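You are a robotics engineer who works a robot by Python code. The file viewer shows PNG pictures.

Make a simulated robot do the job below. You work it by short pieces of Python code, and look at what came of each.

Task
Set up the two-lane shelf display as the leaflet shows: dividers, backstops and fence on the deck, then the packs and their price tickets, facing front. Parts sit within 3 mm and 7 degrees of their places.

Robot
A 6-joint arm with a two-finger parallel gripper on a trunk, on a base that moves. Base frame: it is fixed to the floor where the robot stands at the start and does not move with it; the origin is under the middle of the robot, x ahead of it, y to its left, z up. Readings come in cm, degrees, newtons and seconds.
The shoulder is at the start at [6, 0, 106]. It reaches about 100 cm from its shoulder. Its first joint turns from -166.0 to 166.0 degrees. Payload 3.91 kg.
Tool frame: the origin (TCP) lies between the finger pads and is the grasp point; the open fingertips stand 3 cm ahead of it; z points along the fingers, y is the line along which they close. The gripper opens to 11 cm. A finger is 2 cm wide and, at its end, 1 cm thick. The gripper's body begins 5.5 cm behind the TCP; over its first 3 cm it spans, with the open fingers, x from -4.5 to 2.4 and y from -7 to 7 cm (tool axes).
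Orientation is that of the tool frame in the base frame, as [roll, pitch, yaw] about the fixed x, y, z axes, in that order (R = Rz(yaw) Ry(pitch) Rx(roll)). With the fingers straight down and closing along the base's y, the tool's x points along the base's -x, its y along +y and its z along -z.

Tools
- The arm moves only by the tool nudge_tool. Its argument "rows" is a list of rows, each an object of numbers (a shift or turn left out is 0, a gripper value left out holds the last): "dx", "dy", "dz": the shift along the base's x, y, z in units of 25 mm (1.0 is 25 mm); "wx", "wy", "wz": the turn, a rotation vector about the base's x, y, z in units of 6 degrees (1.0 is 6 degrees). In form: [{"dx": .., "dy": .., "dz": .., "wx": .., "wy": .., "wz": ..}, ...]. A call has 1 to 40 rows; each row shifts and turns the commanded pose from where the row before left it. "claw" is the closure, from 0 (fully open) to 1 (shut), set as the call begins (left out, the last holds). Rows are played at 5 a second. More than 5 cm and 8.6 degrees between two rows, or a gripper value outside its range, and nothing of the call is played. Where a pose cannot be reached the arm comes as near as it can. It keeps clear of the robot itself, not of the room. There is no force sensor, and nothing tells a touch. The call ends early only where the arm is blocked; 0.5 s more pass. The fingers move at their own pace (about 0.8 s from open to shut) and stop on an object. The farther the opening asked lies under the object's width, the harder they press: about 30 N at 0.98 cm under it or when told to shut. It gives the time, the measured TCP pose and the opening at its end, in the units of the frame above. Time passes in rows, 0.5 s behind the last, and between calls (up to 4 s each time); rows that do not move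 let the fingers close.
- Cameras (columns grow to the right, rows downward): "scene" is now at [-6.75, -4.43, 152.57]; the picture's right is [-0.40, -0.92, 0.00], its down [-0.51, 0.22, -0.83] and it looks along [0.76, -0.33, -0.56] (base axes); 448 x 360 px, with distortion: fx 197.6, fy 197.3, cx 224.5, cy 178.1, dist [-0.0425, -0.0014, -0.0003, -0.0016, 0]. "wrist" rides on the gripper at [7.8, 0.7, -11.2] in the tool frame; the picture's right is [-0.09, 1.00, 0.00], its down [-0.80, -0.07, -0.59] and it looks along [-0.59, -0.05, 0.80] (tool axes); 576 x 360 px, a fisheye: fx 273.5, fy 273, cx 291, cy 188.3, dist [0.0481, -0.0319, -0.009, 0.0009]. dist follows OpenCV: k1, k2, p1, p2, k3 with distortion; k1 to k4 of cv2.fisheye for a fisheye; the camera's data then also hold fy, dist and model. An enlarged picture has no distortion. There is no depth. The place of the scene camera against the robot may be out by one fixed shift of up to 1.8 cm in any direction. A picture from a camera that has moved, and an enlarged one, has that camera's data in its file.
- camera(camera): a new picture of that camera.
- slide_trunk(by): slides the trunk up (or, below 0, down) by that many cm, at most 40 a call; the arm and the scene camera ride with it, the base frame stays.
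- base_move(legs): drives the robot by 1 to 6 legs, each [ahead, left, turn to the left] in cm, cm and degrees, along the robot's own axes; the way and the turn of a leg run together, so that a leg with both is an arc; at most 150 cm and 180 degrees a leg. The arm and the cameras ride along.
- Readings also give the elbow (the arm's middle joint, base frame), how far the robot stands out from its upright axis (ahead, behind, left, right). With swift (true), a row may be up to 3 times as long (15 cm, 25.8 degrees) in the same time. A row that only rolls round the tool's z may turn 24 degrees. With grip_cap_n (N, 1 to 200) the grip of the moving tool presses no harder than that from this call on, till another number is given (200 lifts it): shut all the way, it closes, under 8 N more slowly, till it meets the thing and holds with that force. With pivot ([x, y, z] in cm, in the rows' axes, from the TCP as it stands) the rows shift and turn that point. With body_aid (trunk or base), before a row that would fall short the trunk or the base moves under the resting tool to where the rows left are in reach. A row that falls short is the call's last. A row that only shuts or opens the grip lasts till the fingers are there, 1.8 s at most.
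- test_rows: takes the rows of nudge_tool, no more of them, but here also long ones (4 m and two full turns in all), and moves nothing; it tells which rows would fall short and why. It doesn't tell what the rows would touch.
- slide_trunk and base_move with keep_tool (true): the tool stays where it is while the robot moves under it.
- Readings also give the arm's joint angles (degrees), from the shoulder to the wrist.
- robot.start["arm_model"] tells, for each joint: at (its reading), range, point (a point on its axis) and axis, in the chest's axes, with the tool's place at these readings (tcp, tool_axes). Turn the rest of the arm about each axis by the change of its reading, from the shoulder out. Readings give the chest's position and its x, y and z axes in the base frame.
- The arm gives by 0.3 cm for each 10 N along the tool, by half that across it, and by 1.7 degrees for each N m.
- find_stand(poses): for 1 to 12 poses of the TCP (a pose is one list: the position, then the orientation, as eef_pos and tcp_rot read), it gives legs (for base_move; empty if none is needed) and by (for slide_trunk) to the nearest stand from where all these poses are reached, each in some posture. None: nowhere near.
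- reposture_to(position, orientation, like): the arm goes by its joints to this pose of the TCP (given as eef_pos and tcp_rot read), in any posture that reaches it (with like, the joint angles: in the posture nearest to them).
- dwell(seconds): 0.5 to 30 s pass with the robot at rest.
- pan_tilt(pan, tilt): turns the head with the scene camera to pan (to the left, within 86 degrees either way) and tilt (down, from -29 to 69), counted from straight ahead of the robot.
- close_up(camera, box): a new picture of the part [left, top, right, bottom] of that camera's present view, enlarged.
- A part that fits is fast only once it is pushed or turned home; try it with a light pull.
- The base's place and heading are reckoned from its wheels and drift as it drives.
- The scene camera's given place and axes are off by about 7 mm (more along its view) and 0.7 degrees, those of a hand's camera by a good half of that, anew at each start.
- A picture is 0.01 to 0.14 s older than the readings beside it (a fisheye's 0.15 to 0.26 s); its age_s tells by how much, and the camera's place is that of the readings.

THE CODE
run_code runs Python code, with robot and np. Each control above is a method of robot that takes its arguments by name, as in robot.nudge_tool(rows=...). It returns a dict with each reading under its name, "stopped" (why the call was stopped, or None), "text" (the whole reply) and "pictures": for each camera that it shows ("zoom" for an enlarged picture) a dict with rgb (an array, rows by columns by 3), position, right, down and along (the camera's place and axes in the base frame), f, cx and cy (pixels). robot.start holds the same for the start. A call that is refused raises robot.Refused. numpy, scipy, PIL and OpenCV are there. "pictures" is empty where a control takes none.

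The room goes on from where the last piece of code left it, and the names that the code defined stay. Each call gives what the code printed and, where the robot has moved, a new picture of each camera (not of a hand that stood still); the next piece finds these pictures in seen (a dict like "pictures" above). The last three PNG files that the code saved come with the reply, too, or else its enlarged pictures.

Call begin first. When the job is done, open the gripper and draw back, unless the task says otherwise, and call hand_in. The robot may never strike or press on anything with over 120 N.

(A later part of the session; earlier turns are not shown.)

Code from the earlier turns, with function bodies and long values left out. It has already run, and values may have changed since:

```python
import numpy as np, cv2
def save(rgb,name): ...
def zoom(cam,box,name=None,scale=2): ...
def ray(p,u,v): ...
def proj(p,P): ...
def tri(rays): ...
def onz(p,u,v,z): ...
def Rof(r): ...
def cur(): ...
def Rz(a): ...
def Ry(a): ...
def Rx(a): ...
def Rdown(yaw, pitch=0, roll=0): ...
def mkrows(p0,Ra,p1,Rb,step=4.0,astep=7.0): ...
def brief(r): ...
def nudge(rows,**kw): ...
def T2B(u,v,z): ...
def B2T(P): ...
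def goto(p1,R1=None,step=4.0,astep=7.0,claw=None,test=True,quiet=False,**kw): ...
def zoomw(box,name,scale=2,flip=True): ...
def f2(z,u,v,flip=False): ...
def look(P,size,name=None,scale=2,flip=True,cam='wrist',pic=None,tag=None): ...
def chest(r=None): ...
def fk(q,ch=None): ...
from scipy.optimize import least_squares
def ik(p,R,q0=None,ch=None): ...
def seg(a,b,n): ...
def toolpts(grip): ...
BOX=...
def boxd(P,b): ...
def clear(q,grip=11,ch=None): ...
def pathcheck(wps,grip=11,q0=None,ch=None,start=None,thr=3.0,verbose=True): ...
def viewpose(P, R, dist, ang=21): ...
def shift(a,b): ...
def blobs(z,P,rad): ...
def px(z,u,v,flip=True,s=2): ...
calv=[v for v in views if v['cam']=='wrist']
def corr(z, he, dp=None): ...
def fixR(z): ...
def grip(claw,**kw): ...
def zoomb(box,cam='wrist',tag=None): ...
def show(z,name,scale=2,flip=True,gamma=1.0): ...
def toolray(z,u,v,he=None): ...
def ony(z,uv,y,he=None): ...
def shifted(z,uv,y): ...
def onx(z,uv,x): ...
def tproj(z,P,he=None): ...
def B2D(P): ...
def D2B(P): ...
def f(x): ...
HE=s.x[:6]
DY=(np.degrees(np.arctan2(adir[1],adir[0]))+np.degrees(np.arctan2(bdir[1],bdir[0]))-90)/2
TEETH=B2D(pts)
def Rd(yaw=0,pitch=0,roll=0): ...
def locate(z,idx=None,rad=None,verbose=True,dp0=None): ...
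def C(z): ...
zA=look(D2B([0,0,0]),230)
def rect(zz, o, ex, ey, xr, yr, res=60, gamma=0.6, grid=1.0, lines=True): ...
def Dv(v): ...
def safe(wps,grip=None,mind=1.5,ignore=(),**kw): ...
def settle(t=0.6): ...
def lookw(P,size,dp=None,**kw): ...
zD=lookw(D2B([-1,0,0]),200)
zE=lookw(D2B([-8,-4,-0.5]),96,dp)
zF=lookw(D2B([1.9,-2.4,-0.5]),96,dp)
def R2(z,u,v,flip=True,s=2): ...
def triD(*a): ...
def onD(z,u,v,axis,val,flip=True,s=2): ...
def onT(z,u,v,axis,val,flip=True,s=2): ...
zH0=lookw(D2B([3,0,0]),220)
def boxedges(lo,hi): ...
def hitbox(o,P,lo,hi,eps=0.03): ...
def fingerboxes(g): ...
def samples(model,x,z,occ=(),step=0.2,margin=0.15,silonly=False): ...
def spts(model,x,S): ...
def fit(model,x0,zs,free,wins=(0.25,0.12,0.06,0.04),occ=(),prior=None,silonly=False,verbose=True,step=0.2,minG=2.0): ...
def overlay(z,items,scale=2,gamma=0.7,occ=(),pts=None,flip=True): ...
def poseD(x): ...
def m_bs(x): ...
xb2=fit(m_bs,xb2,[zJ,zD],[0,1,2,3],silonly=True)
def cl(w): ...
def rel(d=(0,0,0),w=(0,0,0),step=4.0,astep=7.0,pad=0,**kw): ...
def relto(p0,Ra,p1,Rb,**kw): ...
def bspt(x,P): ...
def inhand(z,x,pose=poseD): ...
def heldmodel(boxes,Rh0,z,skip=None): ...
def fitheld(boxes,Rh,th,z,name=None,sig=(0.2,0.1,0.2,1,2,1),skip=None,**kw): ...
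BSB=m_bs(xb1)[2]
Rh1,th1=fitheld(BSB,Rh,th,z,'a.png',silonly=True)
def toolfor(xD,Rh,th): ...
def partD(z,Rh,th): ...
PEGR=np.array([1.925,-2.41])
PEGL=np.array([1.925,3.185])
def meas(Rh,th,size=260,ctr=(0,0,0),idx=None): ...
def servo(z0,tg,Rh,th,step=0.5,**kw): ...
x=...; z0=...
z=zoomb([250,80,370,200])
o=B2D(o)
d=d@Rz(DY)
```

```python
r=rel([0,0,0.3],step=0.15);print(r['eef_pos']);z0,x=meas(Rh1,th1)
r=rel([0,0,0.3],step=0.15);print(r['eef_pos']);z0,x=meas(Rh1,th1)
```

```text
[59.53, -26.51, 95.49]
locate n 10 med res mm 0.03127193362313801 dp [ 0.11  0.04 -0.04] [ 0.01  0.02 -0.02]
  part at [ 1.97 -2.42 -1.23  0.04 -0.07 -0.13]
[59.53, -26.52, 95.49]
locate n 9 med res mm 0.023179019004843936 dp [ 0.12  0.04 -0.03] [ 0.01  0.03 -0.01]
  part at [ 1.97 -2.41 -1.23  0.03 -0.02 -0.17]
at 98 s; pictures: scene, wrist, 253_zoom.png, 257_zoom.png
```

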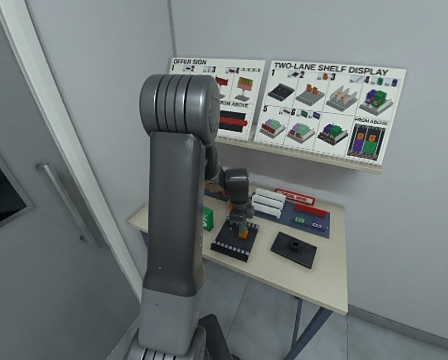

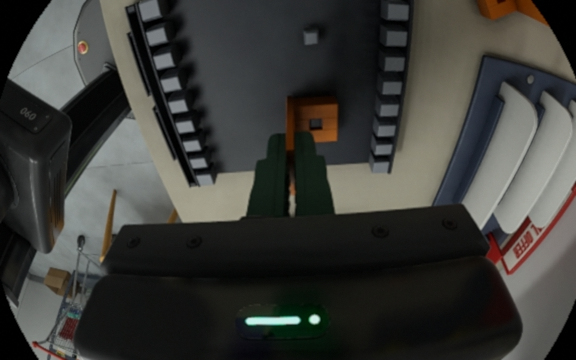

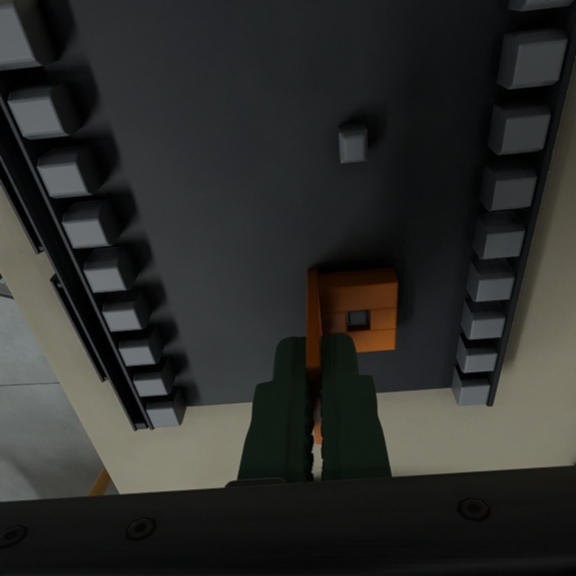

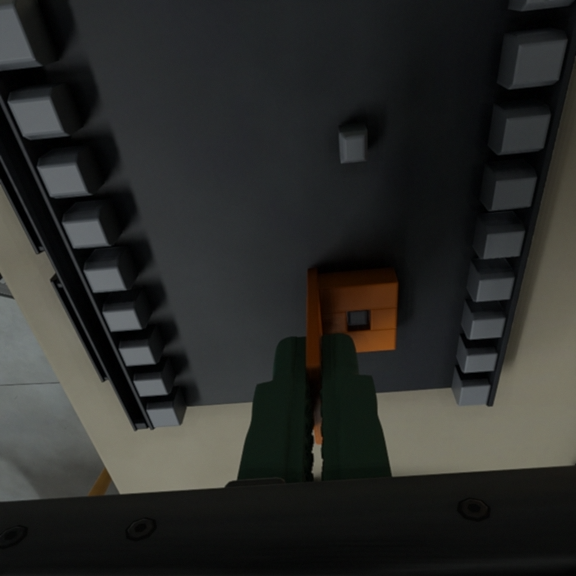

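```python
r=grip(cl(1.6));r=rel([0,0,5],step=1.5)
BOX['bsR']=([59.3,24.6,88],[62.7,28,94.8])
GR=Rd(xb2[3]-180,22);Gp=bspt(xb2,[-1.59,0,5.0])-2*GR[:,2]
r=grip(cl(4.8))
pathcheck([(D2B([7,3,13]),Rd(0,15)),(Gp+[0,0,5],GR),(Gp,GR)],grip=4.8,thr=4)
r=safe([(D2B([3,0,13]),Rd(-45,12)),(D2B([9,4,12]),Rd(10,22)),(Gp+[0,0,4.0],GR)],mind=1.0);settle()
z=lookw(bspt(xb2,[-0.5,0,3]),110)
x=fit(m_bs,xb2,[z],[0,1,2,3],silonly=True,prior=[(2,-2.1,0.1)])
save(overlay(z,[(m_bs,x)]),'a.png');print(B2D(C(z)['tcp']),B2D(Gp))
```

```text
q end [ 33.54  45.44   0.    79.86  11.41  34.11 -25.6 ] {'shelf': (1.9, 'L5'), 'table': (3.5, 'T[1.0, -3.4, 3.0]'), 'red': (0.1, 'T[-1.0, -3.4, 3.0]'), 'prongR': (1.4, 'T[-1.0, -3.4, 3.0]'), 'divs': (2.5, 'T[1.0, -3.7, -1.0]'), 'bsR': (2.8, 'T[1.0, 2.4, 3.0]')}
q end [ 33.5   41.86   0.    78.63  10.17  38.83 -24.04] {'shelf': (1.9, 'L5'), 'red': (0.1, 'T[-1.0, -3.4, 3.0]'), 'prongR': (1.4, 'T[-1.0, -3.4, 3.0]')}
Traceback (most recent call last):
  File "code44", line 7, in <module>
    r=safe([(D2B([3,0,13]),Rd(-45,12)),(D2B([9,4,12]),Rd(10,22)),(Gp+[0,0,4.0],GR)],mind=1.0);settle()
  File "code25", line 21, in safe
    assert ok and min(v[0] for k,v in worst.items() if k not in ignore)>mind,'too near'
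           ^^^^^^^^^^^^^^^^^^^^^^^^^^^^^^^^^^^^^^^^^^^^^^^^^^^^^^^^^^^^^^^^^
AssertionError: too near
at 102 s; pictures: scene, wrist
```

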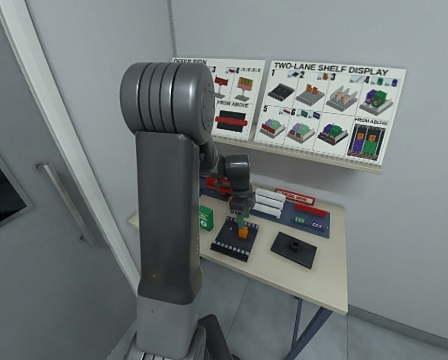

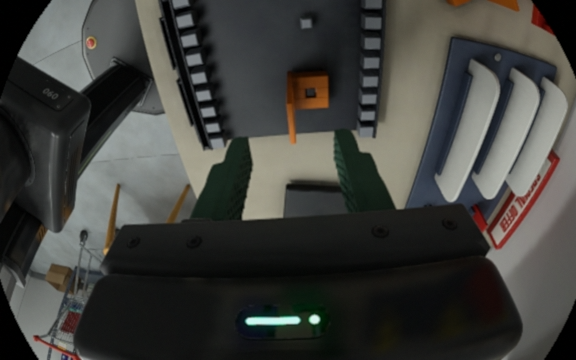

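```python
def g2pose(x):
    GR=Rd(x[3]-180,25);return bspt(x,[-1.59,0,5.0])-GR@np.array([-0.25,0,2.15]),GR
Gp,GR=g2pose(xb2)
r=grip(cl(4.2))
pre=Gp-4.5*GR[:,2]
pathcheck([(D2B([3,0,13]),Rd(-45,12)),(D2B([8,3,12]),Rd(10,25)),(pre,GR),(Gp,GR)],grip=4.2,thr=4)
for s in (-1,1): print([B2D(Gp+GR@[xx,s*yy,3]) for xx in (-1,1) for yy in (2.1,3.1)])
r=safe([(D2B([3,0,13]),Rd(-45,12)),(D2B([8,3,12]),Rd(10,25)),(pre,GR)],mind=1.0);settle()
z=lookw(bspt(xb2,[-0.5,0,3]),110)
x=fit(m_bs,xb2,[z],[0,1,2,3],silonly=True,prior=[(2,-2.1,0.1)])
save(overlay(z,[(m_bs,x)]),'a.png');print(B2D(C(z)['tcp']),B2D(Gp))
```

```text
q end [ 34.08  44.63   0.    81.85  14.77  30.4  -29.08] {'table': (3.5, 'T[1.0, -3.1, 3.0]'), 'red': (0.5, 'T[-1.0, -3.1, 3.0]'), 'prongR': (1.8, 'T[-1.0, -3.1, 3.0]'), 'divs': (2.5, 'T[1.0, -3.4, -1.0]'), 'bsR': (2.9, 'T[1.0, 2.1, 3.0]')}
[array([17.91,  6.54,  2.43]), array([18.42,  5.68,  2.43]), array([16.35,  5.63,  1.58]), array([16.85,  4.76,  1.58])]
[array([15.79, 10.17,  2.43]), array([15.29, 11.03,  2.43]), array([14.23,  9.25,  1.58]), array([13.72, 10.12,  1.58])]
q end [ 34.71  39.13   0.    83.82  13.83  33.95 -28.4 ] {'red': (2.2, 'T[-1.0, -3.1, 3.0]'), 'bsR': (2.9, 'T[1.0, 2.1, 3.0]')}
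t 105.6 pos [63.12, -26.9, 102.92] rot [179.7, 12.2, 88.3] grip 4.19 J [31.7, 28.5, 0.0, 95.6, -13.6, 50.3, 68.3] stopped None
t 107.8 pos [68.46, -28.78, 102.04] rot [180.0, 25.1, 143.3] grip 4.19 J [33.5, 29.8, 0.0, 96.4, -3.0, 28.6, 5.6] stopped None
t 108.9 pos [74.72, -30.08, 99.03] rot [-180.0, 24.8, 163.8] grip 4.19 J [34.6, 38.9, 0.0, 83.9, 13.4, 34.1, -28.0] stopped None
fit n 119 med mm 0.064 x [14.675, 7.176, -1.967, 209.757, 0.0, 0.0, 6.0, 3.18, 0.38, 2.78, 1.2, 1.4, 1.4, 0.8] sd [0.02, 0.01, 0.03, 0.24]
[13.32  6.47  8.97] [14.98  7.26  4.73]
at 109 s; pictures: scene, wrist, a.png
```

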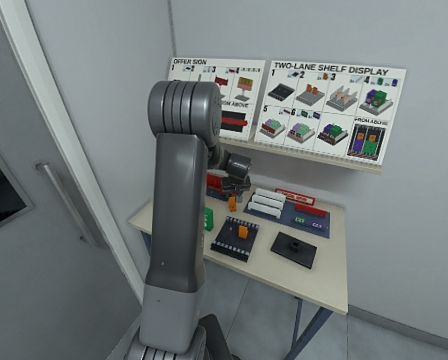

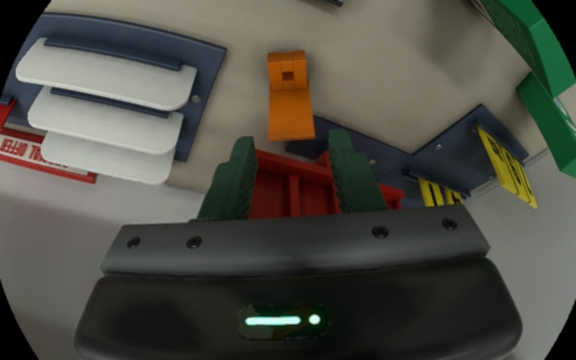

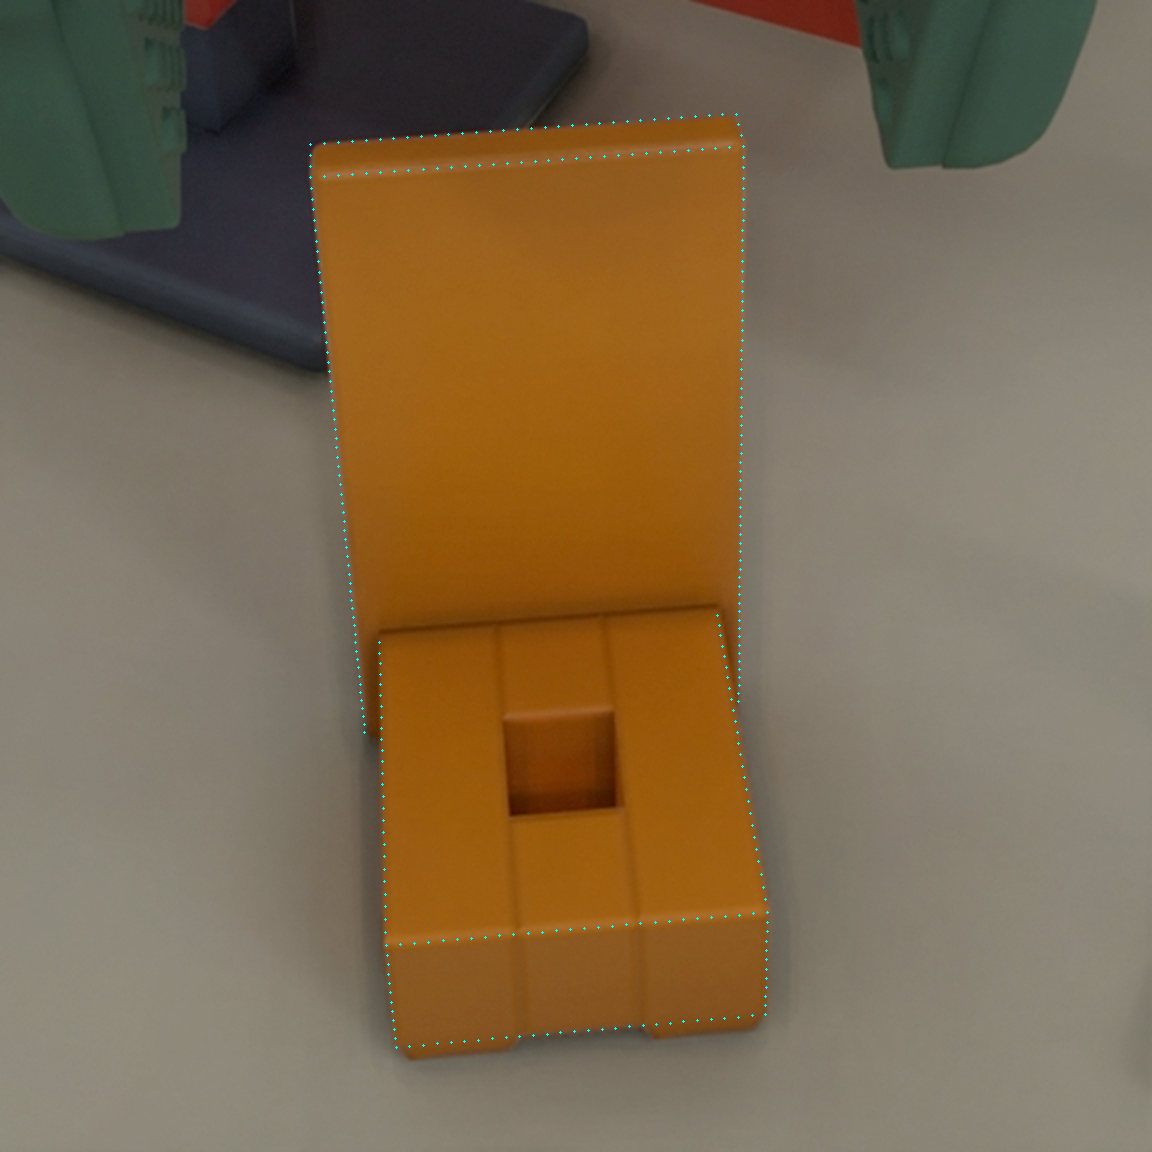

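```python
Gp,GR=g2pose(x)
r=relto(C(z)['tcp'],C(z)['R'],Gp-2*GR[:,2],GR,step=1.2);settle()
z=lookw(bspt(x,[-0.5,0,3]),110);x=fit(m_bs,x,[z],[0,1,2,3],silonly=True,prior=[(2,-2.0,0.15)])
Gp,GR=g2pose(x)
r=relto(C(z)['tcp'],C(z)['R'],Gp,GR,step=0.8);settle()
z=lookw(bspt(x,[-0.5,0,3]),130);x=fit(m_bs,x,[z],[0,1,2,3],silonly=True,prior=[(2,-2.0,0.15)])
Rh,th=inhand(z,x);print('plate point in tool',Rh@[-1.59,0,5]+th,'width axis',Rh[:,1])
save(overlay(z,[(m_bs,x)]),'a.png')
```

```text
move D [ 1.02  0.51 -2.29] turn D [ 0.08 -0.02 -0.49]
fit n 110 med mm 0.089 x [14.773, 7.146, -1.973, 209.601, 0.0, 0.0, 6.0, 3.18, 0.38, 2.78, 1.2, 1.4, 1.4, 0.8] sd [0.04, 0.02, 0.03, 0.3]
  move D [ 0.66  0.43 -1.79] turn D [-0.   -0.12 -0.63]
fit n 111 med mm 0.112 x [14.628, 7.059, -1.99, 209.658, 0.0, 0.0, 6.0, 3.18, 0.38, 2.78, 1.2, 1.4, 1.4, 0.8] sd [0.04, 0.02, 0.03, 0.31]
plate point in tool [-0.21 -0.02  2.19] width axis [ 0. -1. -0.]
at 113 s; pictures: scene, wrist, a.png
```

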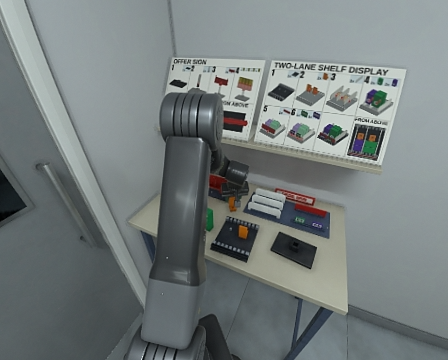

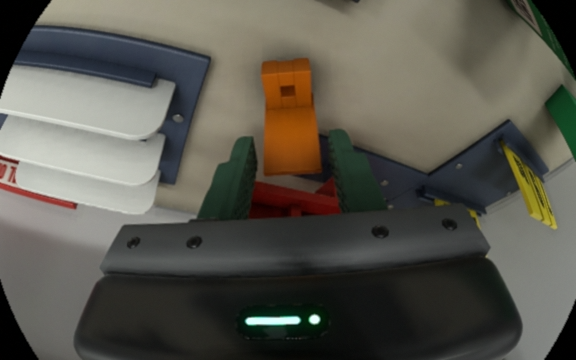

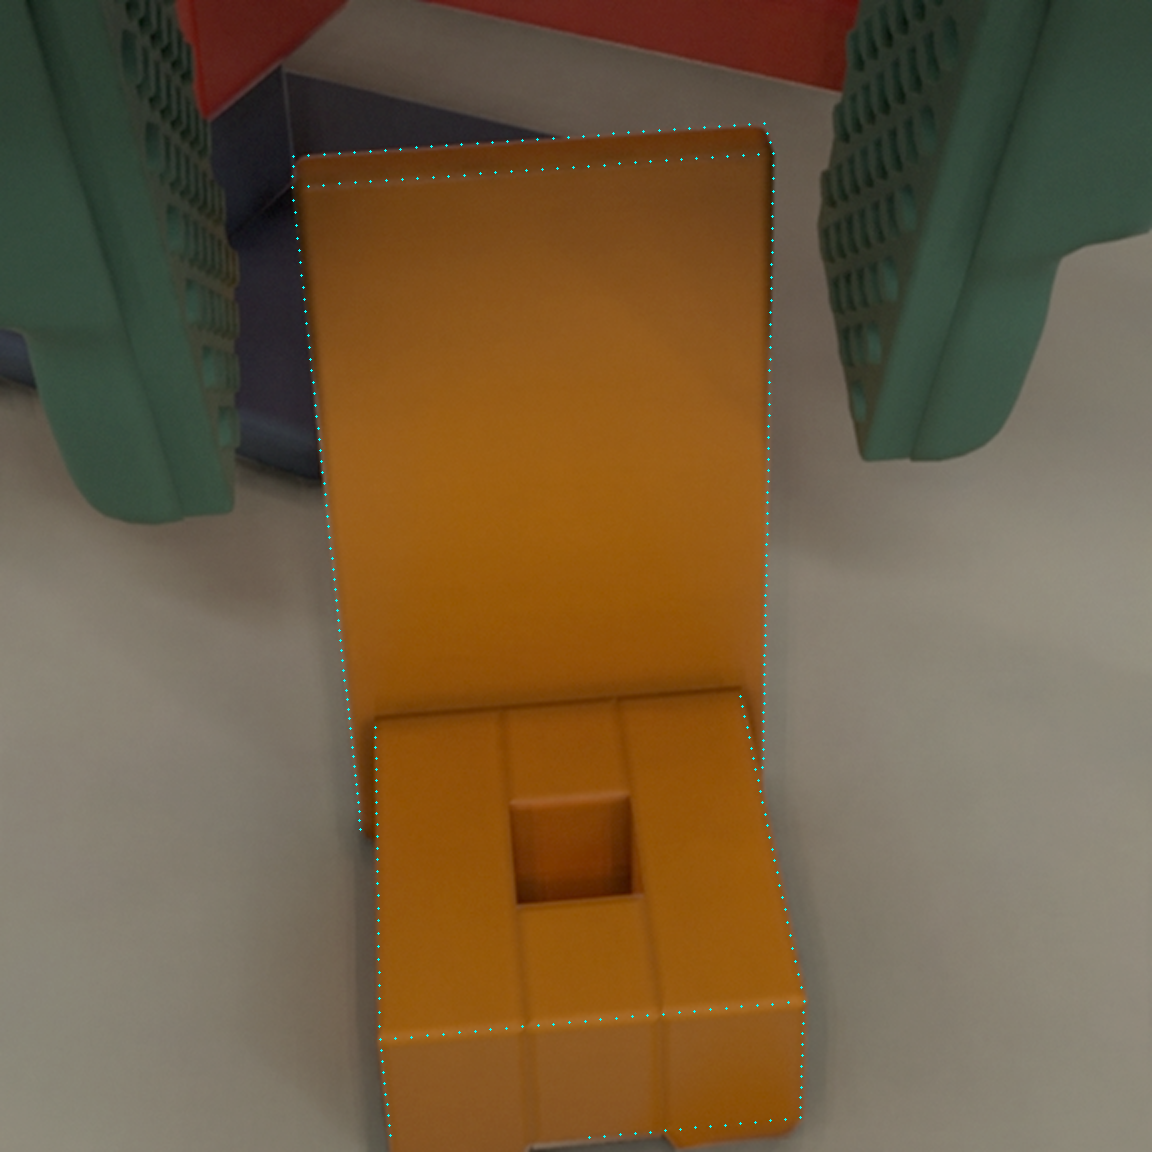

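```python
r=grip(cl(3.5));r=grip(1.0);print(r['grip_width'])
r=rel([0,0,0.8],step=0.4);r=rel(-4.5*GR[:,2],step=1.5);settle();brief(r)
z=zoomb([220,45,360,185]);print(th)
Rh2,th2=fitheld(BSB,Rh,th,z,'a.png',silonly=True,sig=(0.1,0.1,0.1,0.5,1,1))
tg=np.r_[PEGL,1.0,0,0,0];p1,R1=toolfor(tg,Rh2,th2)
wp=[(D2B([7,5,14]),Rd(40,20)),(D2B([3,4,14]),Rd(110,15)),(p1+[0,0,6],R1),(p1,R1),(p1-[0,0,2.5],R1)]
pathcheck(wp,grip=3.2,thr=3)
```

```text
3.09
t 117.0 pos [74.83, -30.28, 99.59] rot [180.0, 25.0, 162.7] grip 3.09 J [34.5, 38.3, 0.0, 83.8, 12.8, 34.4, -26.2] stopped None
[ 3.33 -0.01  6.06]
fit n 86 med mm 0.056 x [3.319, -0.053, 5.993, 0.383, 0.402, -0.764] sd [0.02, 0.01, 0.05, 0.56, 1.28, 0.22]
q end [  34.     46.82    0.     77.97    4.97   79.96 -168.74] {'shelf': (0.3, 'L5'), 'deck': (2.0, 'T[1.0, -2.6, 3.0]'), 'bsR': (1.2, 'T[1.0, 2.6, 3.0]')}
at 118 s; pictures: scene, wrist, a.png
```

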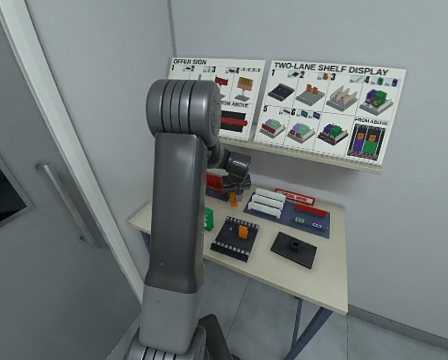

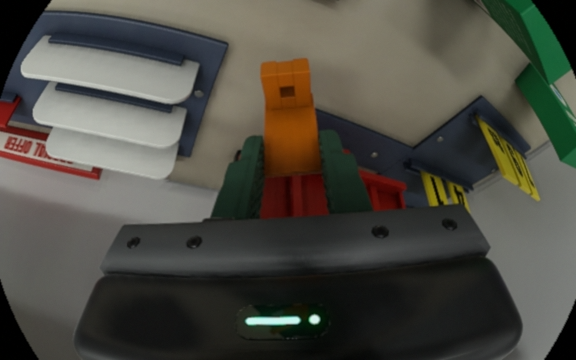

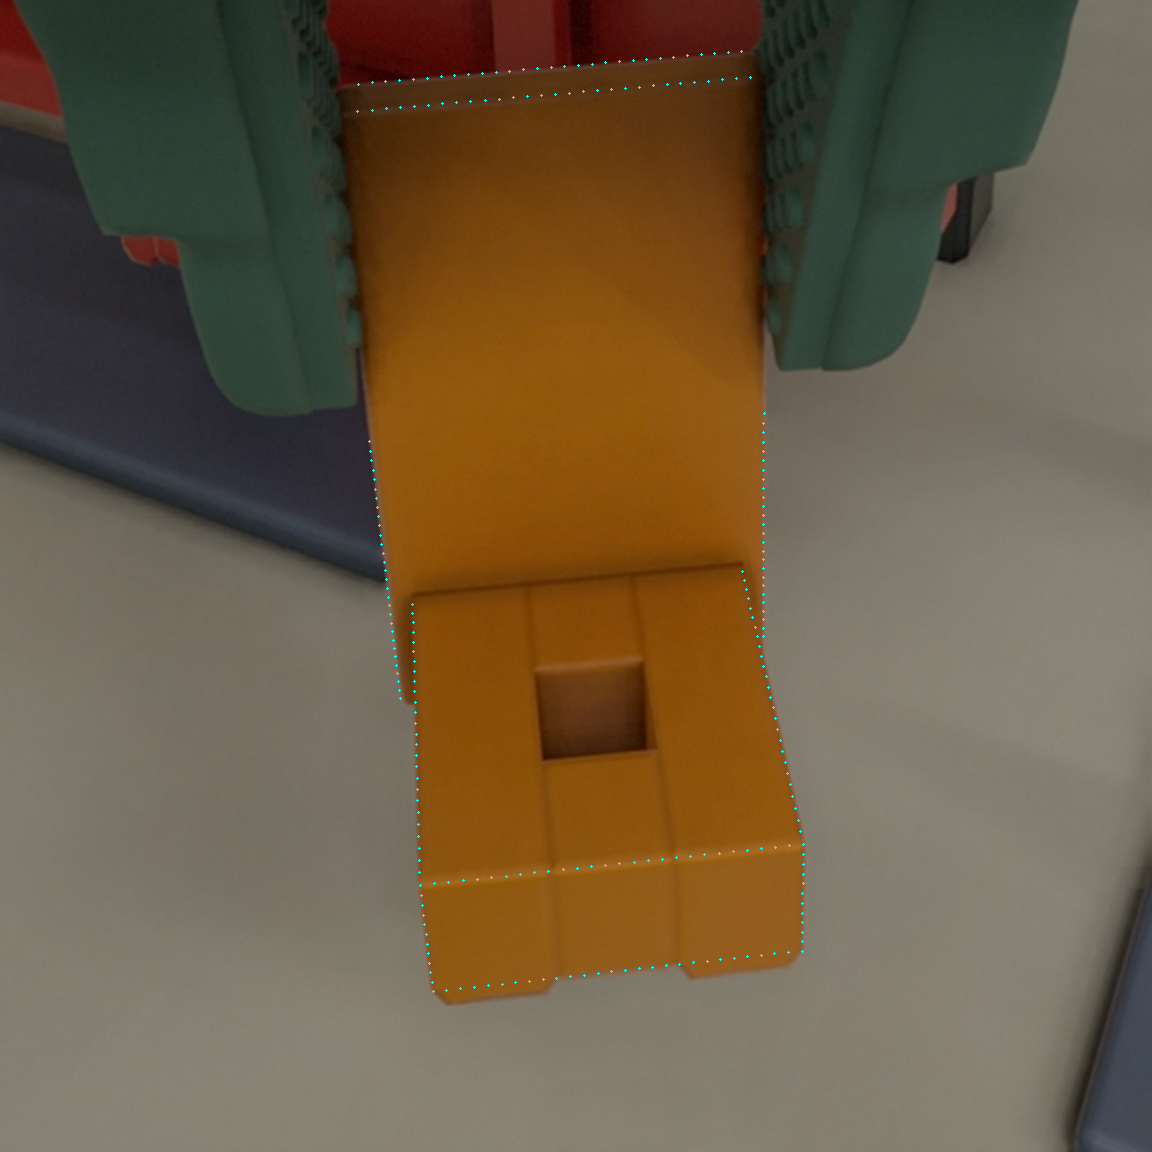

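```python
tg=np.r_[PEGL,0.6,0,0,0];p1,R1=toolfor(tg,Rh2,th2)
wp=[(D2B([7,5,14]),Rd(40,20)),(D2B([-1,4,14]),Rd(110,15)),(p1+Dv([-5,0.5,6]),R1),(p1+Dv([-3,0,1]),R1)]
r=safe(wp,mind=1.0,step=3);z0,x=meas(Rh2,th2,ctr=(2,2,0))
zs1=look(cur()[0]-20*cur()[1][:,2],90,'a.png',cam='scene');show(overlay(z0,[],pts=D2B(TEETH),flip=False,scale=1),'b.png',1.5)
p,R=cur();print(proj(zs1,p-20.5*R[:,2])*2,zs1['f']*2/((p-20.5*R[:,2]-zs1['position'])@zs1['along']))
```

```text
q end [  33.27   41.08    0.     82.65    5.27   80.97 -168.04] {'bsR': (2.4, 'T[1.0, 2.5, 3.0]')}
t 118.6 pos [69.45, -26.48, 104.15] rot [-179.9, 20.2, 173.9] grip 3.09 J [35.4, 29.1, 0.0, 88.6, 13.6, 45.2, -37.4] stopped None
t 121.1 pos [63.04, -21.3, 104.0] rot [-180.0, 15.0, -116.6] grip 3.09 J [37.2, 27.6, 0.0, 89.5, 16.1, 66.4, -107.4] stopped None
t 123.7 pos [61.11, -19.9, 103.53] rot [179.3, 25.2, -47.3] grip 3.09 J [32.4, 34.7, 0.0, 83.6, 5.6, 86.3, -166.6] stopped None
t 124.5 pos [62.25, -21.39, 98.47] rot [179.3, 25.0, -46.9] grip 3.09 J [33.2, 40.9, 0.0, 82.9, 5.3, 80.7, -168.3] stopped None
locate n 6 med res mm 0.02991763452281638 dp [ 0.09 -0.23  0.02] [-0.02  0.    0.01]
  part at [-0.86  3.29  1.59  0.27 -0.26  0.1 ]
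[[449.59 342.25]] 28.249468422157747
at 125 s; pictures: scene, wrist, a.png, b.png
```

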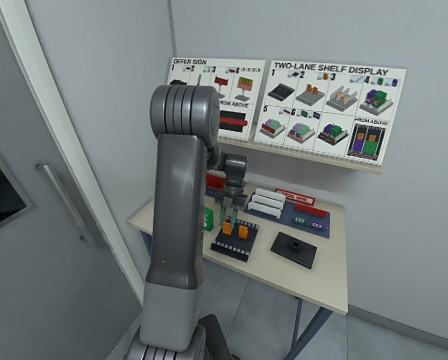

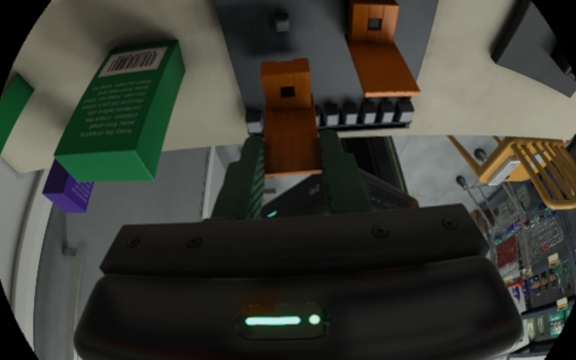

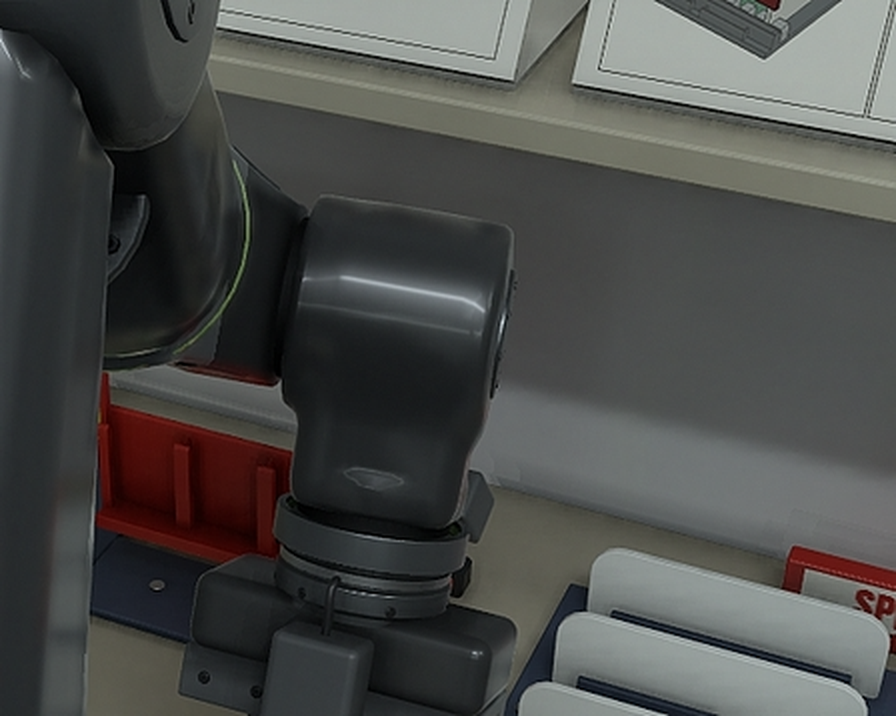

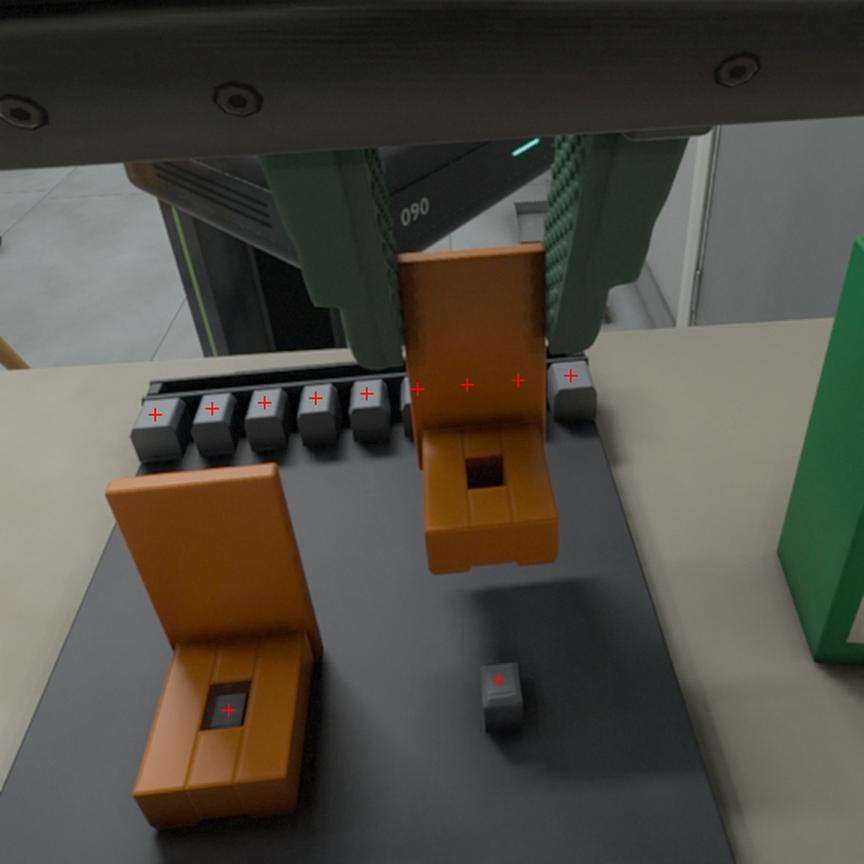

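```python
from scipy.spatial import ConvexHull
def mkpoly(V,step=0.15,margin=0.1,use=True):
    V=np.array(V,float);h=ConvexHull(V);eq=h.equations;P=[];Dd=[];N0=[];N1=[]
    for i,sx in enumerate(h.simplices):
        for k,j in enumerate(h.neighbors[i]):
            if j<i or eq[i,:3]@eq[j,:3]>0.9999: continue
            a,b=V[np.delete(sx,k)];Lg=np.linalg.norm(b-a)
            if Lg<0.22: continue
            n=max(1,int((Lg-2*margin)/step)+1);ts=np.linspace(margin/Lg,1-margin/Lg,n) if n>1 else [0.5]
            for t in ts: P.append(a+t*(b-a));Dd.append((b-a)/Lg);N0.append(eq[i,:3]);N1.append(eq[j,:3])
    return dict(P=np.array(P),D=np.array(Dd),N0=np.array(N0),N1=np.array(N1),eq=np.unique(np.round(eq,5),axis=0),use=use,V=V)
def stack(*rs): return [[x,y,z] for x0,x1,y0,y1,z in rs for x in (x0,x1) for y in (y0,y1)]
def boxV(lo,hi): return stack((lo[0],hi[0],lo[1],hi[1],lo[2]),(lo[0],hi[0],lo[1],hi[1],hi[2]))
def hitpoly(o,P,eq,grow=0.04):
    d=P-o;num=-(eq[:,:3]@o+eq[:,3]-grow);den=d@eq[:,:3].T
    with np.errstate(divide='ignore',invalid='ignore'): t=num[None]/den
    tn=np.where(den<0,t,-np.inf).max(1);tf=np.where(den>0,t,np.inf).min(1)
    return (tn<tf)&(tn<1)&(tf>0)
ZD=-1.33;SC={}
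for sa in (-1,1):
    a0,a1=sorted([sa*6.185,sa*7.375])
    for k in range(-4,5):
        b0,b1=k*1.597-0.57,k*1.597+0.57
        if k==4: b1=7.19
        if k==-4: b0=-7.19
        SC['t%d_%d'%(sa,k)]=mkpoly(stack((a0,a1,b0,b1,ZD),(a0,a1,b0,b1,-0.3),(a0,a1,b0+.17,b1-.17,0)))
for n,(a,b) in (('pegL',PEGL),('pegR',PEGR)):
    SC[n]=mkpoly(stack((a-.36,a+.36,b-.36,b+.36,ZD),(a-.36,a+.36,b-.36,b+.36,-0.5),(a-.24,a+.24,b-.24,b+.24,-0.25)),step=0.08,margin=0.06)
SC['plate']=mkpoly(boxV([-9.1,-7.15,-1.9],[7.65,7.15,ZD]),step=0.3,use=False)
SC['wallF']=mkpoly(boxV([-8.45,-7.17,ZD],[-7.4,7.17,0.06]),use=False);SC['wallB']=mkpoly(boxV([7.4,-7.17,ZD],[7.65,7.17,0.0]),use=False)
def addpart(name,x,boxes,use=True):
    R=Rz(x[3])@Ry(x[4])@Rx(x[5])
    for i,(lo,hi) in enumerate(boxes): SC['%s_%d'%(name,i)]=mkpoly(np.array(boxV(lo,hi))@R.T+x[:3],step=0.25,use=use)
def scene_samples(z,dp,held=None):
    zz=corr(z,HE,dp);o=B2D(zz['position']);out=[]
    for n,q in SC.items():
        if not q['use']: continue
        v=(((o-q['P'])*q['N0']).sum(1)>0)^(((o-q['P'])*q['N1']).sum(1)>0)
        if 'mask' in q: v&=q['mask']
        out.append((q['P'][v],q['D'][v],[n]*int(v.sum())))
    P=np.vstack([a[0] for a in out]);Dd=np.vstack([a[1] for a in out]);nm=np.array(sum([a[2] for a in out],[]));vis=np.ones(len(P),bool)
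    for n,q in SC.items():
        if n=='plate': continue
        vis&=~(hitpoly(o,P,q['eq'])&(nm!=n))
    Pw=D2B(P);Pt=(Pw-zz['tcp'])@zz['R'];ot=(zz['position']-zz['tcp'])@zz['R']
    for l2,h2 in fingerboxes(z['grip']): vis&=~hitbox(ot,Pt,l2,h2,-0.1)
    if held is not None:
        bs,Rh,th=held
        for l2,h2 in bs: vis&=~hitbox((ot-th)@Rh,(Pt-th)@Rh,l2,h2,-0.12)
    uv=proj(zz,Pw);vis&=(uv>8).all(1)&(uv<567).all(1)&((Pw-zz['position'])@zz['along']>3)
    return Pw[vis],Dd[vis]@Rz(DY).T,nm[vis]
def edgesearch(z,zz,P,Dr,win,minG=2.5):
    uv=proj(zz,P);d=proj(zz,P+0.01*Dr)-uv;d/=np.linalg.norm(d,axis=1)[:,None];n=np.c_[-d[:,1],d[:,0]]
    sc=zz['f']/np.mean((P-zz['position'])@zz['along']);w=max(1.75,win*sc);ks=np.arange(-w-1,w+1.01,0.25)
    img=cv2.GaussianBlur(np.sqrt(z['rgb'].astype(np.float32)*255),(0,0),0.7);prof=0
    for tt in (-1,0,1):
        X=(uv[:,None,:]+ks[None,:,None]*n[:,None,:]+tt*d[:,None,:]).astype(np.float32);prof=prof+cv2.remap(img,X[...,0],X[...,1],cv2.INTER_LINEAR)/3
    G=np.linalg.norm(prof[:,8:]-prof[:,:-8],axis=2)/2;kk=ks[4:-4];j=G.argmax(1);g=G.max(1)
    ok=(j>0)&(j<len(kk)-1)&(g>minG);return ok,uv+kk[j][:,None]*n,n,sc,g
def locate2(zs,held=None,dp0=None,wins=(0.25,0.12,0.06,0.04),verbose=True):
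    zs=zs if isinstance(zs,list) else [zs];dp=np.zeros(6) if dp0 is None else np.array(dp0)
    for win in wins:
        data=[]
        for z in zs:
            P,Dr,nm=scene_samples(z,dp,held)
            if len(P)<3: continue
            ok,m,n,sc,g=edgesearch(z,corr(z,HE,dp),P,Dr,win);data.append((z,P[ok],m[ok],n[ok],sc,np.sqrt(np.minimum(g[ok]/12,1))))
        f=lambda dp:np.concatenate([wt*((proj(corr(z,HE,dp),P)-m)*n).sum(1)/sc/0.02 for z,P,m,n,sc,wt in data]+[dp[:3]/0.08,dp[3:]/np.radians(0.08)])
        s=least_squares(f,dp,loss='cauchy' if win<0.15 else 'soft_l1',x_scale=[1,1,1,.05,.05,.05]);dp=s.x
    for z in zs: z['dp']=dp
    if verbose: print('locate2 n',len(s.fun)-6,'med mm',round(float(np.median(np.abs(s.fun[:-6]))*0.2),3),'dp',dp[:3],np.degrees(dp[3:]))
    return dp
def ovscene(z,held=None,**kw):
    im=overlay(z,[] if held is None else [(heldmodel(held[0],held[1],z),np.r_[held[2],0,0,0])],flip=False,**kw)
    P,_,_=scene_samples(z,z.get('dp',np.zeros(6)),held)
    for u,v in proj(C(z),P): cv2.circle(im,(int(round((u+.5)*2-.5)),int(round((v+.5)*2-.5))),1,(255,0,255),-1)
    return im[::-1,::-1].copy()
# test on earlier views against the blob locator
for z in [calv[0],calv[8],calv[9],calv[12],calv[14],zA,zD,zH0]:
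    z=dict(z);z.pop('dp',None);a=locate(z);t1=C(z);locate2(z);t2=C(z)
    Pp=D2B([0,0,0]);print('   diff at deck centre (tool frame)',t1['R'].T@(Pp-t1['tcp'])-t2['R'].T@(Pp-t2['tcp']))
addpart('bsR',np.r_[PEGR,-1.23,0,0,0],BSB,use=False);SC['pegR']['use']=False
H=(BSB,Rh2,th2);locate2(z0,H);print(partD(z0,Rh2,th2));save(ovscene(z0,H),'a.png')
```

```text
locate n 20 med res mm 0.019117771706140155 dp [-0.01  0.02  0.06] [0.01 0.03 0.01]
locate2 n 488 med mm 0.114 dp [-0.08  0.04  0.05] [-0.07 -0.09  0.01]
   diff at deck centre (tool frame) [ 0.02 -0.02  0.  ]
locate n 15 med res mm 0.02286389882376178 dp [-0.02  0.02 -0.02] [-0.05 -0.   -0.01]
locate2 n 474 med mm 0.136 dp [-0.1   0.02 -0.06] [-0.07 -0.13  0.06]
   diff at deck centre (tool frame) [ 0.03 -0.    0.01]
locate n 20 med res mm 0.03132335397107733 dp [-0.09 -0.05 -0.06] [-0.01  0.02 -0.04]
locate2 n 463 med mm 0.116 dp [-0.12  0.11 -0.11] [-0.43 -0.   -0.11]
   diff at deck centre (tool frame) [0.01 0.02 0.04]
locate n 20 med res mm 0.02934051935283865 dp [0.05 0.04 0.01] [ 0.02  0.01 -0.02]
locate2 n 463 med mm 0.12 dp [-0.06  0.06 -0.07] [-0.08 -0.2   0.05]
   diff at deck centre (tool frame) [-0.   -0.02  0.06]
locate n 20 med res mm 0.03941896288888902 dp [ 0.14  0.02 -0.01] [0.03 0.01 0.01]
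locate2 n 453 med mm 0.122 dp [ 0.12  0.05 -0.  ] [-0.03  0.03  0.01]
   diff at deck centre (tool frame) [-0.01 -0.02 -0.01]
locate n 11 med res mm 0.020832446235258092 dp [ 0.06 -0.01 -0.06] [-0.01  0.04  0.08]
locate2 n 224 med mm 0.084 dp [ 0.02  0.01 -0.06] [-0.05 -0.02  0.05]
   diff at deck centre (tool frame) [ 0.03 -0.03  0.  ]
locate n 17 med res mm 0.059044112721715676 dp [-0.13  0.07 -0.15] [-0.08 -0.1  -0.12]
locate2 n 398 med mm 0.123 dp [-0.21  0.03 -0.15] [-0.09 -0.12 -0.06]
   diff at deck centre (tool frame) [ 0.06 -0.01 -0.04]
locate n 18 med res mm 0.0798315944295699 dp [ 0.02 -0.06 -0.31] [ 0.41 -0.29  0.03]
locate2 n 476 med mm 0.202 dp [-0.05  0.07 -0.31] [ 0.11 -0.35  0.03]
   diff at deck centre (tool frame) [ 0.08 -0.02  0.05]
locate2 n 178 med mm 0.167 dp [-0.15  0.11  0.18] [-1.95 -1.28  0.06]
[-1.    3.3   1.78  0.32 -2.54 -0.31]
at 125 s; pictures: a.png
```

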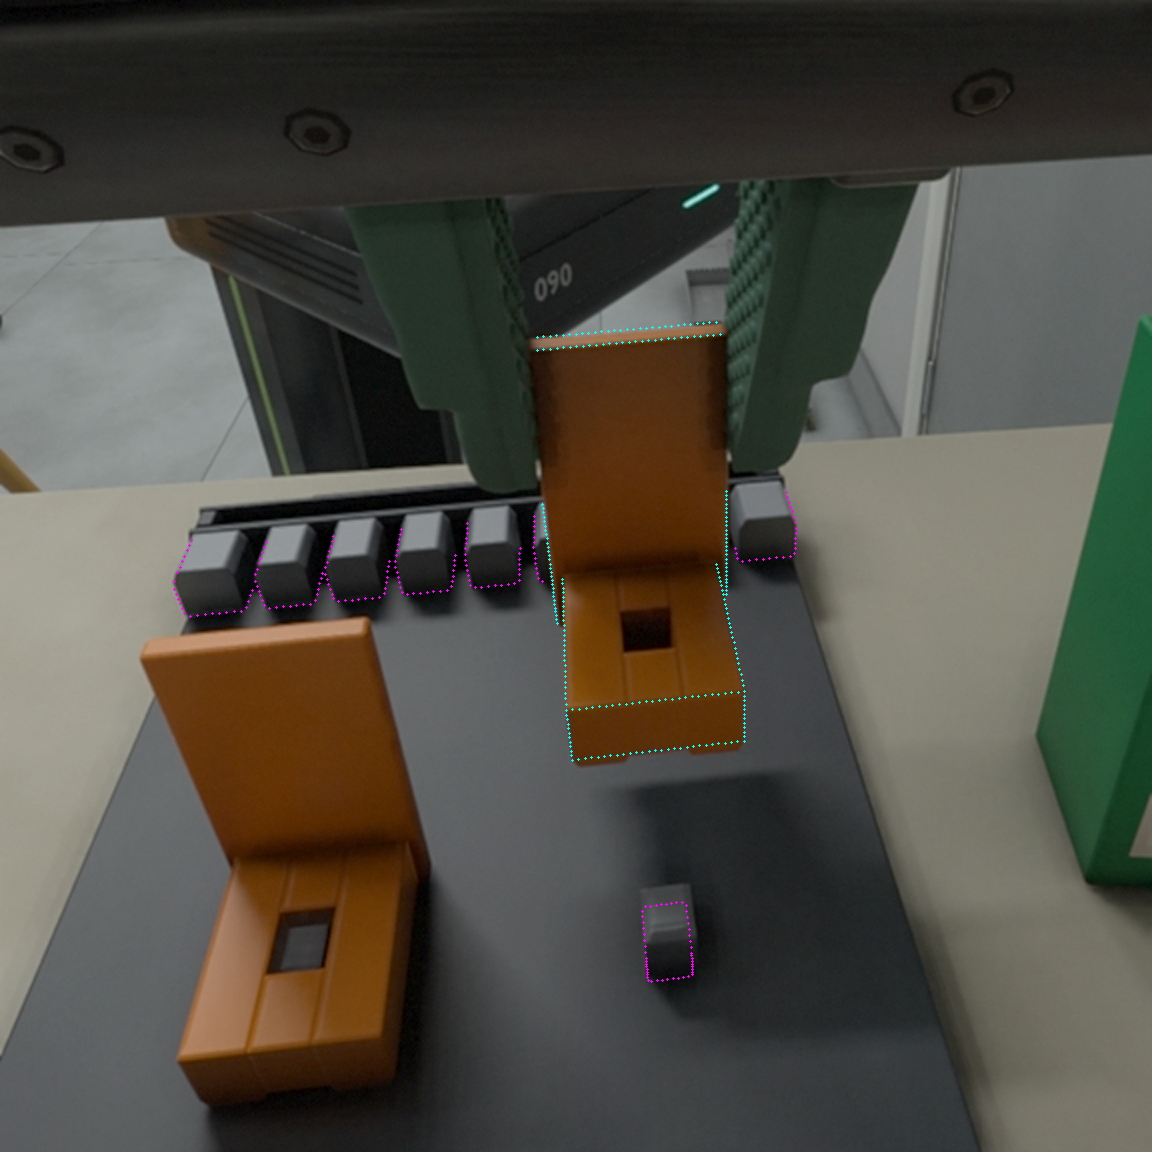

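```python
def mkpoly(V,step=0.15,margin=0.1,use=True,zmin=None):
    V=np.array(V,float);h=ConvexHull(V);eq=h.equations;I=[];N0=[];N1=[]
    for i,sx in enumerate(h.simplices):
        for k,j in enumerate(h.neighbors[i]):
            if j<i or eq[i,:3]@eq[j,:3]>0.9999: continue
            ia,ib=np.delete(sx,k);Lg=np.linalg.norm(V[ia]-V[ib])
            if Lg<0.22: continue
            if zmin is not None and max(V[ia,2],V[ib,2])<zmin: continue
            n=max(1,int((Lg-2*margin)/step)+1);ts=np.linspace(margin/Lg,1-margin/Lg,n) if n>1 else [0.5]
            for t in ts: I.append((ia,ib,t));N0.append(eq[i,:3]);N1.append(eq[j,:3])
    I=np.array(I);A=V[I[:,0].astype(int)];B=V[I[:,1].astype(int)]
    return dict(P=A+I[:,2:]*(B-A),D=(B-A)/np.linalg.norm(B-A,axis=1)[:,None],N0=np.array(N0),N1=np.array(N1),eq=np.unique(np.round(eq,5),axis=0),use=use,V=V,I=I)
def deckV(g):
    hw,ch,zc,a0_,a1_,be,pw,zb,af,ph,pt,zp,zt=g;out={}
    for sa in (-1,1):
        a0,a1=sorted([sa*a0_,sa*a1_])
        for k in range(-4,5):
            b0,b1=k*1.597-hw,k*1.597+hw
            if k==4: b1=be
            if k==-4: b0=-be
            out['t%d_%d'%(sa,k)]=stack((a0,a1,b0,b1,ZD),(a0,a1,b0,b1,zc),(a0,a1,b0+ch,b1-ch,zt))
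    for n,(a,b) in (('pegL',PEGL),('pegR',PEGR)): out[n]=stack((a-ph,a+ph,b-ph,b+ph,ZD),(a-ph,a+ph,b-ph,b+ph,zp-0.25),(a-pt,a+pt,b-pt,b+pt,zp))
    out['plate']=boxV([af,-pw,zb],[7.65,pw,ZD]);return {k:np.array(v,float) for k,v in out.items()}
def builddeck(g):
    for k,V in deckV(g).items():
        if k=='plate':
            q=mkpoly(V,step=0.35);q['mask']=(np.abs(q['P'][:,0])<5.8)|(q['P'][:,0]<-8.9)
        elif k.startswith('peg'): q=mkpoly(V,step=0.08,margin=0.06,zmin=-1.0)
        else: q=mkpoly(V,zmin=-1.0)
        SC[k]=q
def scene_samples(z,dp,held=None,withidx=False):
    zz=corr(z,HE,dp);o=B2D(zz['position']);out=[]
    for n,q in SC.items():
        if not q['use']: continue
        v=(((o-q['P'])*q['N0']).sum(1)>0)^(((o-q['P'])*q['N1']).sum(1)>0)
        if 'mask' in q: v&=q['mask']
        out.append((q['P'][v],q['D'][v],[n]*int(v.sum()),q['I'][v]))
    P=np.vstack([a[0] for a in out]);Dd=np.vstack([a[1] for a in out]);nm=np.array(sum([a[2] for a in out],[]));I=np.vstack([a[3] for a in out]);vis=np.ones(len(P),bool)
    for n,q in SC.items():
        if n=='plate': continue
        vis&=~(hitpoly(o,P,q['eq'],0.0 if n.startswith('wall') else 0.04)&(nm!=n))
    Pw=D2B(P);Pt=(Pw-zz['tcp'])@zz['R'];ot=(zz['position']-zz['tcp'])@zz['R']
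    for l2,h2 in fingerboxes(z['grip']): vis&=~hitbox(ot,Pt,l2,h2,-0.1)
    if held is not None:
        bs,Rh,th=held
        for l2,h2 in bs: vis&=~hitbox((ot-th)@Rh,(Pt-th)@Rh,l2,h2,-0.12)
    uv=proj(zz,Pw);vis&=(uv>8).all(1)&(uv<567).all(1)&((Pw-zz['position'])@zz['along']>3)
    if withidx: return Pw[vis],Dd[vis]@Rz(DY).T,nm[vis],I[vis]
    return Pw[vis],Dd[vis]@Rz(DY).T,nm[vis]
for k in list(SC):
    if k.startswith('bsR'): del SC[k]
G=np.array([0.57,0.17,-0.3,6.185,7.375,7.19,7.15,-1.9,-9.1,0.36,0.24,-0.25,0.0])
cv_=[calv[i] for i in (0,1,8,9,10,11,12,13,14,15)]+[zA,zD]
for z in cv_: z.pop('dp',None);locate(z,verbose=False)
for win in (0.12,0.08,0.05):
    builddeck(G);V0=deckV(G);dV=[{k:(v-V0[k])/0.01 for k,v in deckV(G+0.01*np.eye(13)[i]).items()} for i in range(13)];data=[]
    for z in cv_:
        P,Dr,nm,I=scene_samples(z,z['dp'],withidx=True);ok,m,n,sc,g=edgesearch(z,C(z),P,Dr,win)
        J=np.array([[dv[k][int(i[0])]*(1-i[2])+dv[k][int(i[1])]*i[2] for dv in dV] for k,i in zip(nm[ok],I[ok])])@Rz(DY).T
        data.append((C(z),P[ok],J,m[ok],n[ok],sc,np.sqrt(np.minimum(g[ok]/12,1))))
    f=lambda d:np.concatenate([wt*((proj(zz,P+np.einsum('nij,i->nj',J,d))-m)*n).sum(1)/sc/0.015 for zz,P,J,m,n,sc,wt in data]+[d/0.05])
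    s=least_squares(f,np.zeros(13),loss='cauchy');G=G+s.x;print(np.round(G,3),np.median(np.abs(s.fun))*0.15)
builddeck(G)
def locate2(zs,held=None,dp0=None,wins=(0.25,0.12,0.07,0.05),verbose=True):
    zs=zs if isinstance(zs,list) else [zs];dp=np.zeros(6) if dp0 is None else np.array(dp0)
    for win in wins:
        data=[]
        for z in zs:
            P,Dr,nm=scene_samples(z,dp,held)
            if len(P)<3: continue
            ok,m,n,sc,g=edgesearch(z,corr(z,HE,dp),P,Dr,win);data.append((z,P[ok],m[ok],n[ok],sc,np.sqrt(np.minimum(g[ok]/12,1))))
        res=lambda dp:np.concatenate([((proj(corr(z,HE,dp),P)-m)*n).sum(1)/sc for z,P,m,n,sc,wt in data]);wt=np.concatenate([d[5] for d in data])
        for it in range(4):
            w=wt/np.sqrt(1+(res(dp)/(max(win/3,0.02)))**2)
            s=least_squares(lambda d:np.r_[w*res(d)/0.05,d[:3]/0.12,d[3:]/np.radians(0.12)],dp,method='lm');dp=s.x
    for z in zs: z['dp']=dp
    if verbose: print('locate2 n',len(wt),'med mm',round(float(np.median(np.abs(res(dp)))*10),3),'dp',dp[:3],np.degrees(dp[3:]))
    return dp
for z in [calv[0],calv[9],calv[12],zA,zD,zH0]:
    z=dict(z);z.pop('dp',None);a=locate(z,verbose=False);t1=C(z);locate2(z);t2=C(z)
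    Pp=D2B([0,0,0]);print('   diff at deck centre (tool frame)',t1['R'].T@(Pp-t1['tcp'])-t2['R'].T@(Pp-t2['tcp']))
addpart('bsR',np.r_[PEGR,-1.23,0,0,0],BSB,use=False);SC['pegR']['use']=False
H=(BSB,Rh2,th2);locate2(z0,H);print(partD(z0,Rh2,th2));save(ovscene(z0,H),'a.png')
```

```text
[ 0.55  0.16 -0.24  6.17  7.38  7.15  7.12 -1.93 -9.13  0.38  0.23 -0.08  0.07] 0.15841499919934174
[ 0.56  0.16 -0.25  6.17  7.37  7.14  7.11 -1.93 -9.13  0.38  0.2   0.02  0.07] 0.1346384829178424
[ 0.56  0.16 -0.26  6.17  7.37  7.14  7.11 -1.94 -9.13  0.37  0.18  0.03  0.08] 0.12799838855884996
locate2 n 488 med mm 0.108 dp [-0.04  0.02 -0.06] [-0.05  0.02  0.02]
   diff at deck centre (tool frame) [-0.02 -0.02  0.12]
locate2 n 678 med mm 0.115 dp [-0.1  -0.05 -0.1 ] [-0.02 -0.01 -0.01]
   diff at deck centre (tool frame) [0.   0.   0.04]
locate2 n 537 med mm 0.116 dp [0.06 0.06 0.01] [-0.05  0.06 -0.04]
   diff at deck centre (tool frame) [-0.01 -0.01 -0.  ]
locate2 n 266 med mm 0.083 dp [ 0.03 -0.02 -0.11] [-0.03  0.    0.03]
   diff at deck centre (tool frame) [-0.01 -0.03  0.05]
locate2 n 465 med mm 0.126 dp [-0.19 -0.   -0.07] [ 0.05 -0.05 -0.02]
   diff at deck centre (tool frame) [ 0.02 -0.01 -0.08]
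locate2 n 567 med mm 0.194 dp [-0.08  0.08 -0.05] [ 0.04 -0.15  0.01]
   diff at deck centre (tool frame) [ 0.06 -0.1  -0.17]
locate2 n 230 med mm 0.208 dp [-0.03 -0.17 -0.06] [-0.04  0.01 -0.03]
[-0.99  3.24  1.51  0.23 -0.27  0.08]
at 125 s; pictures: a.png
```

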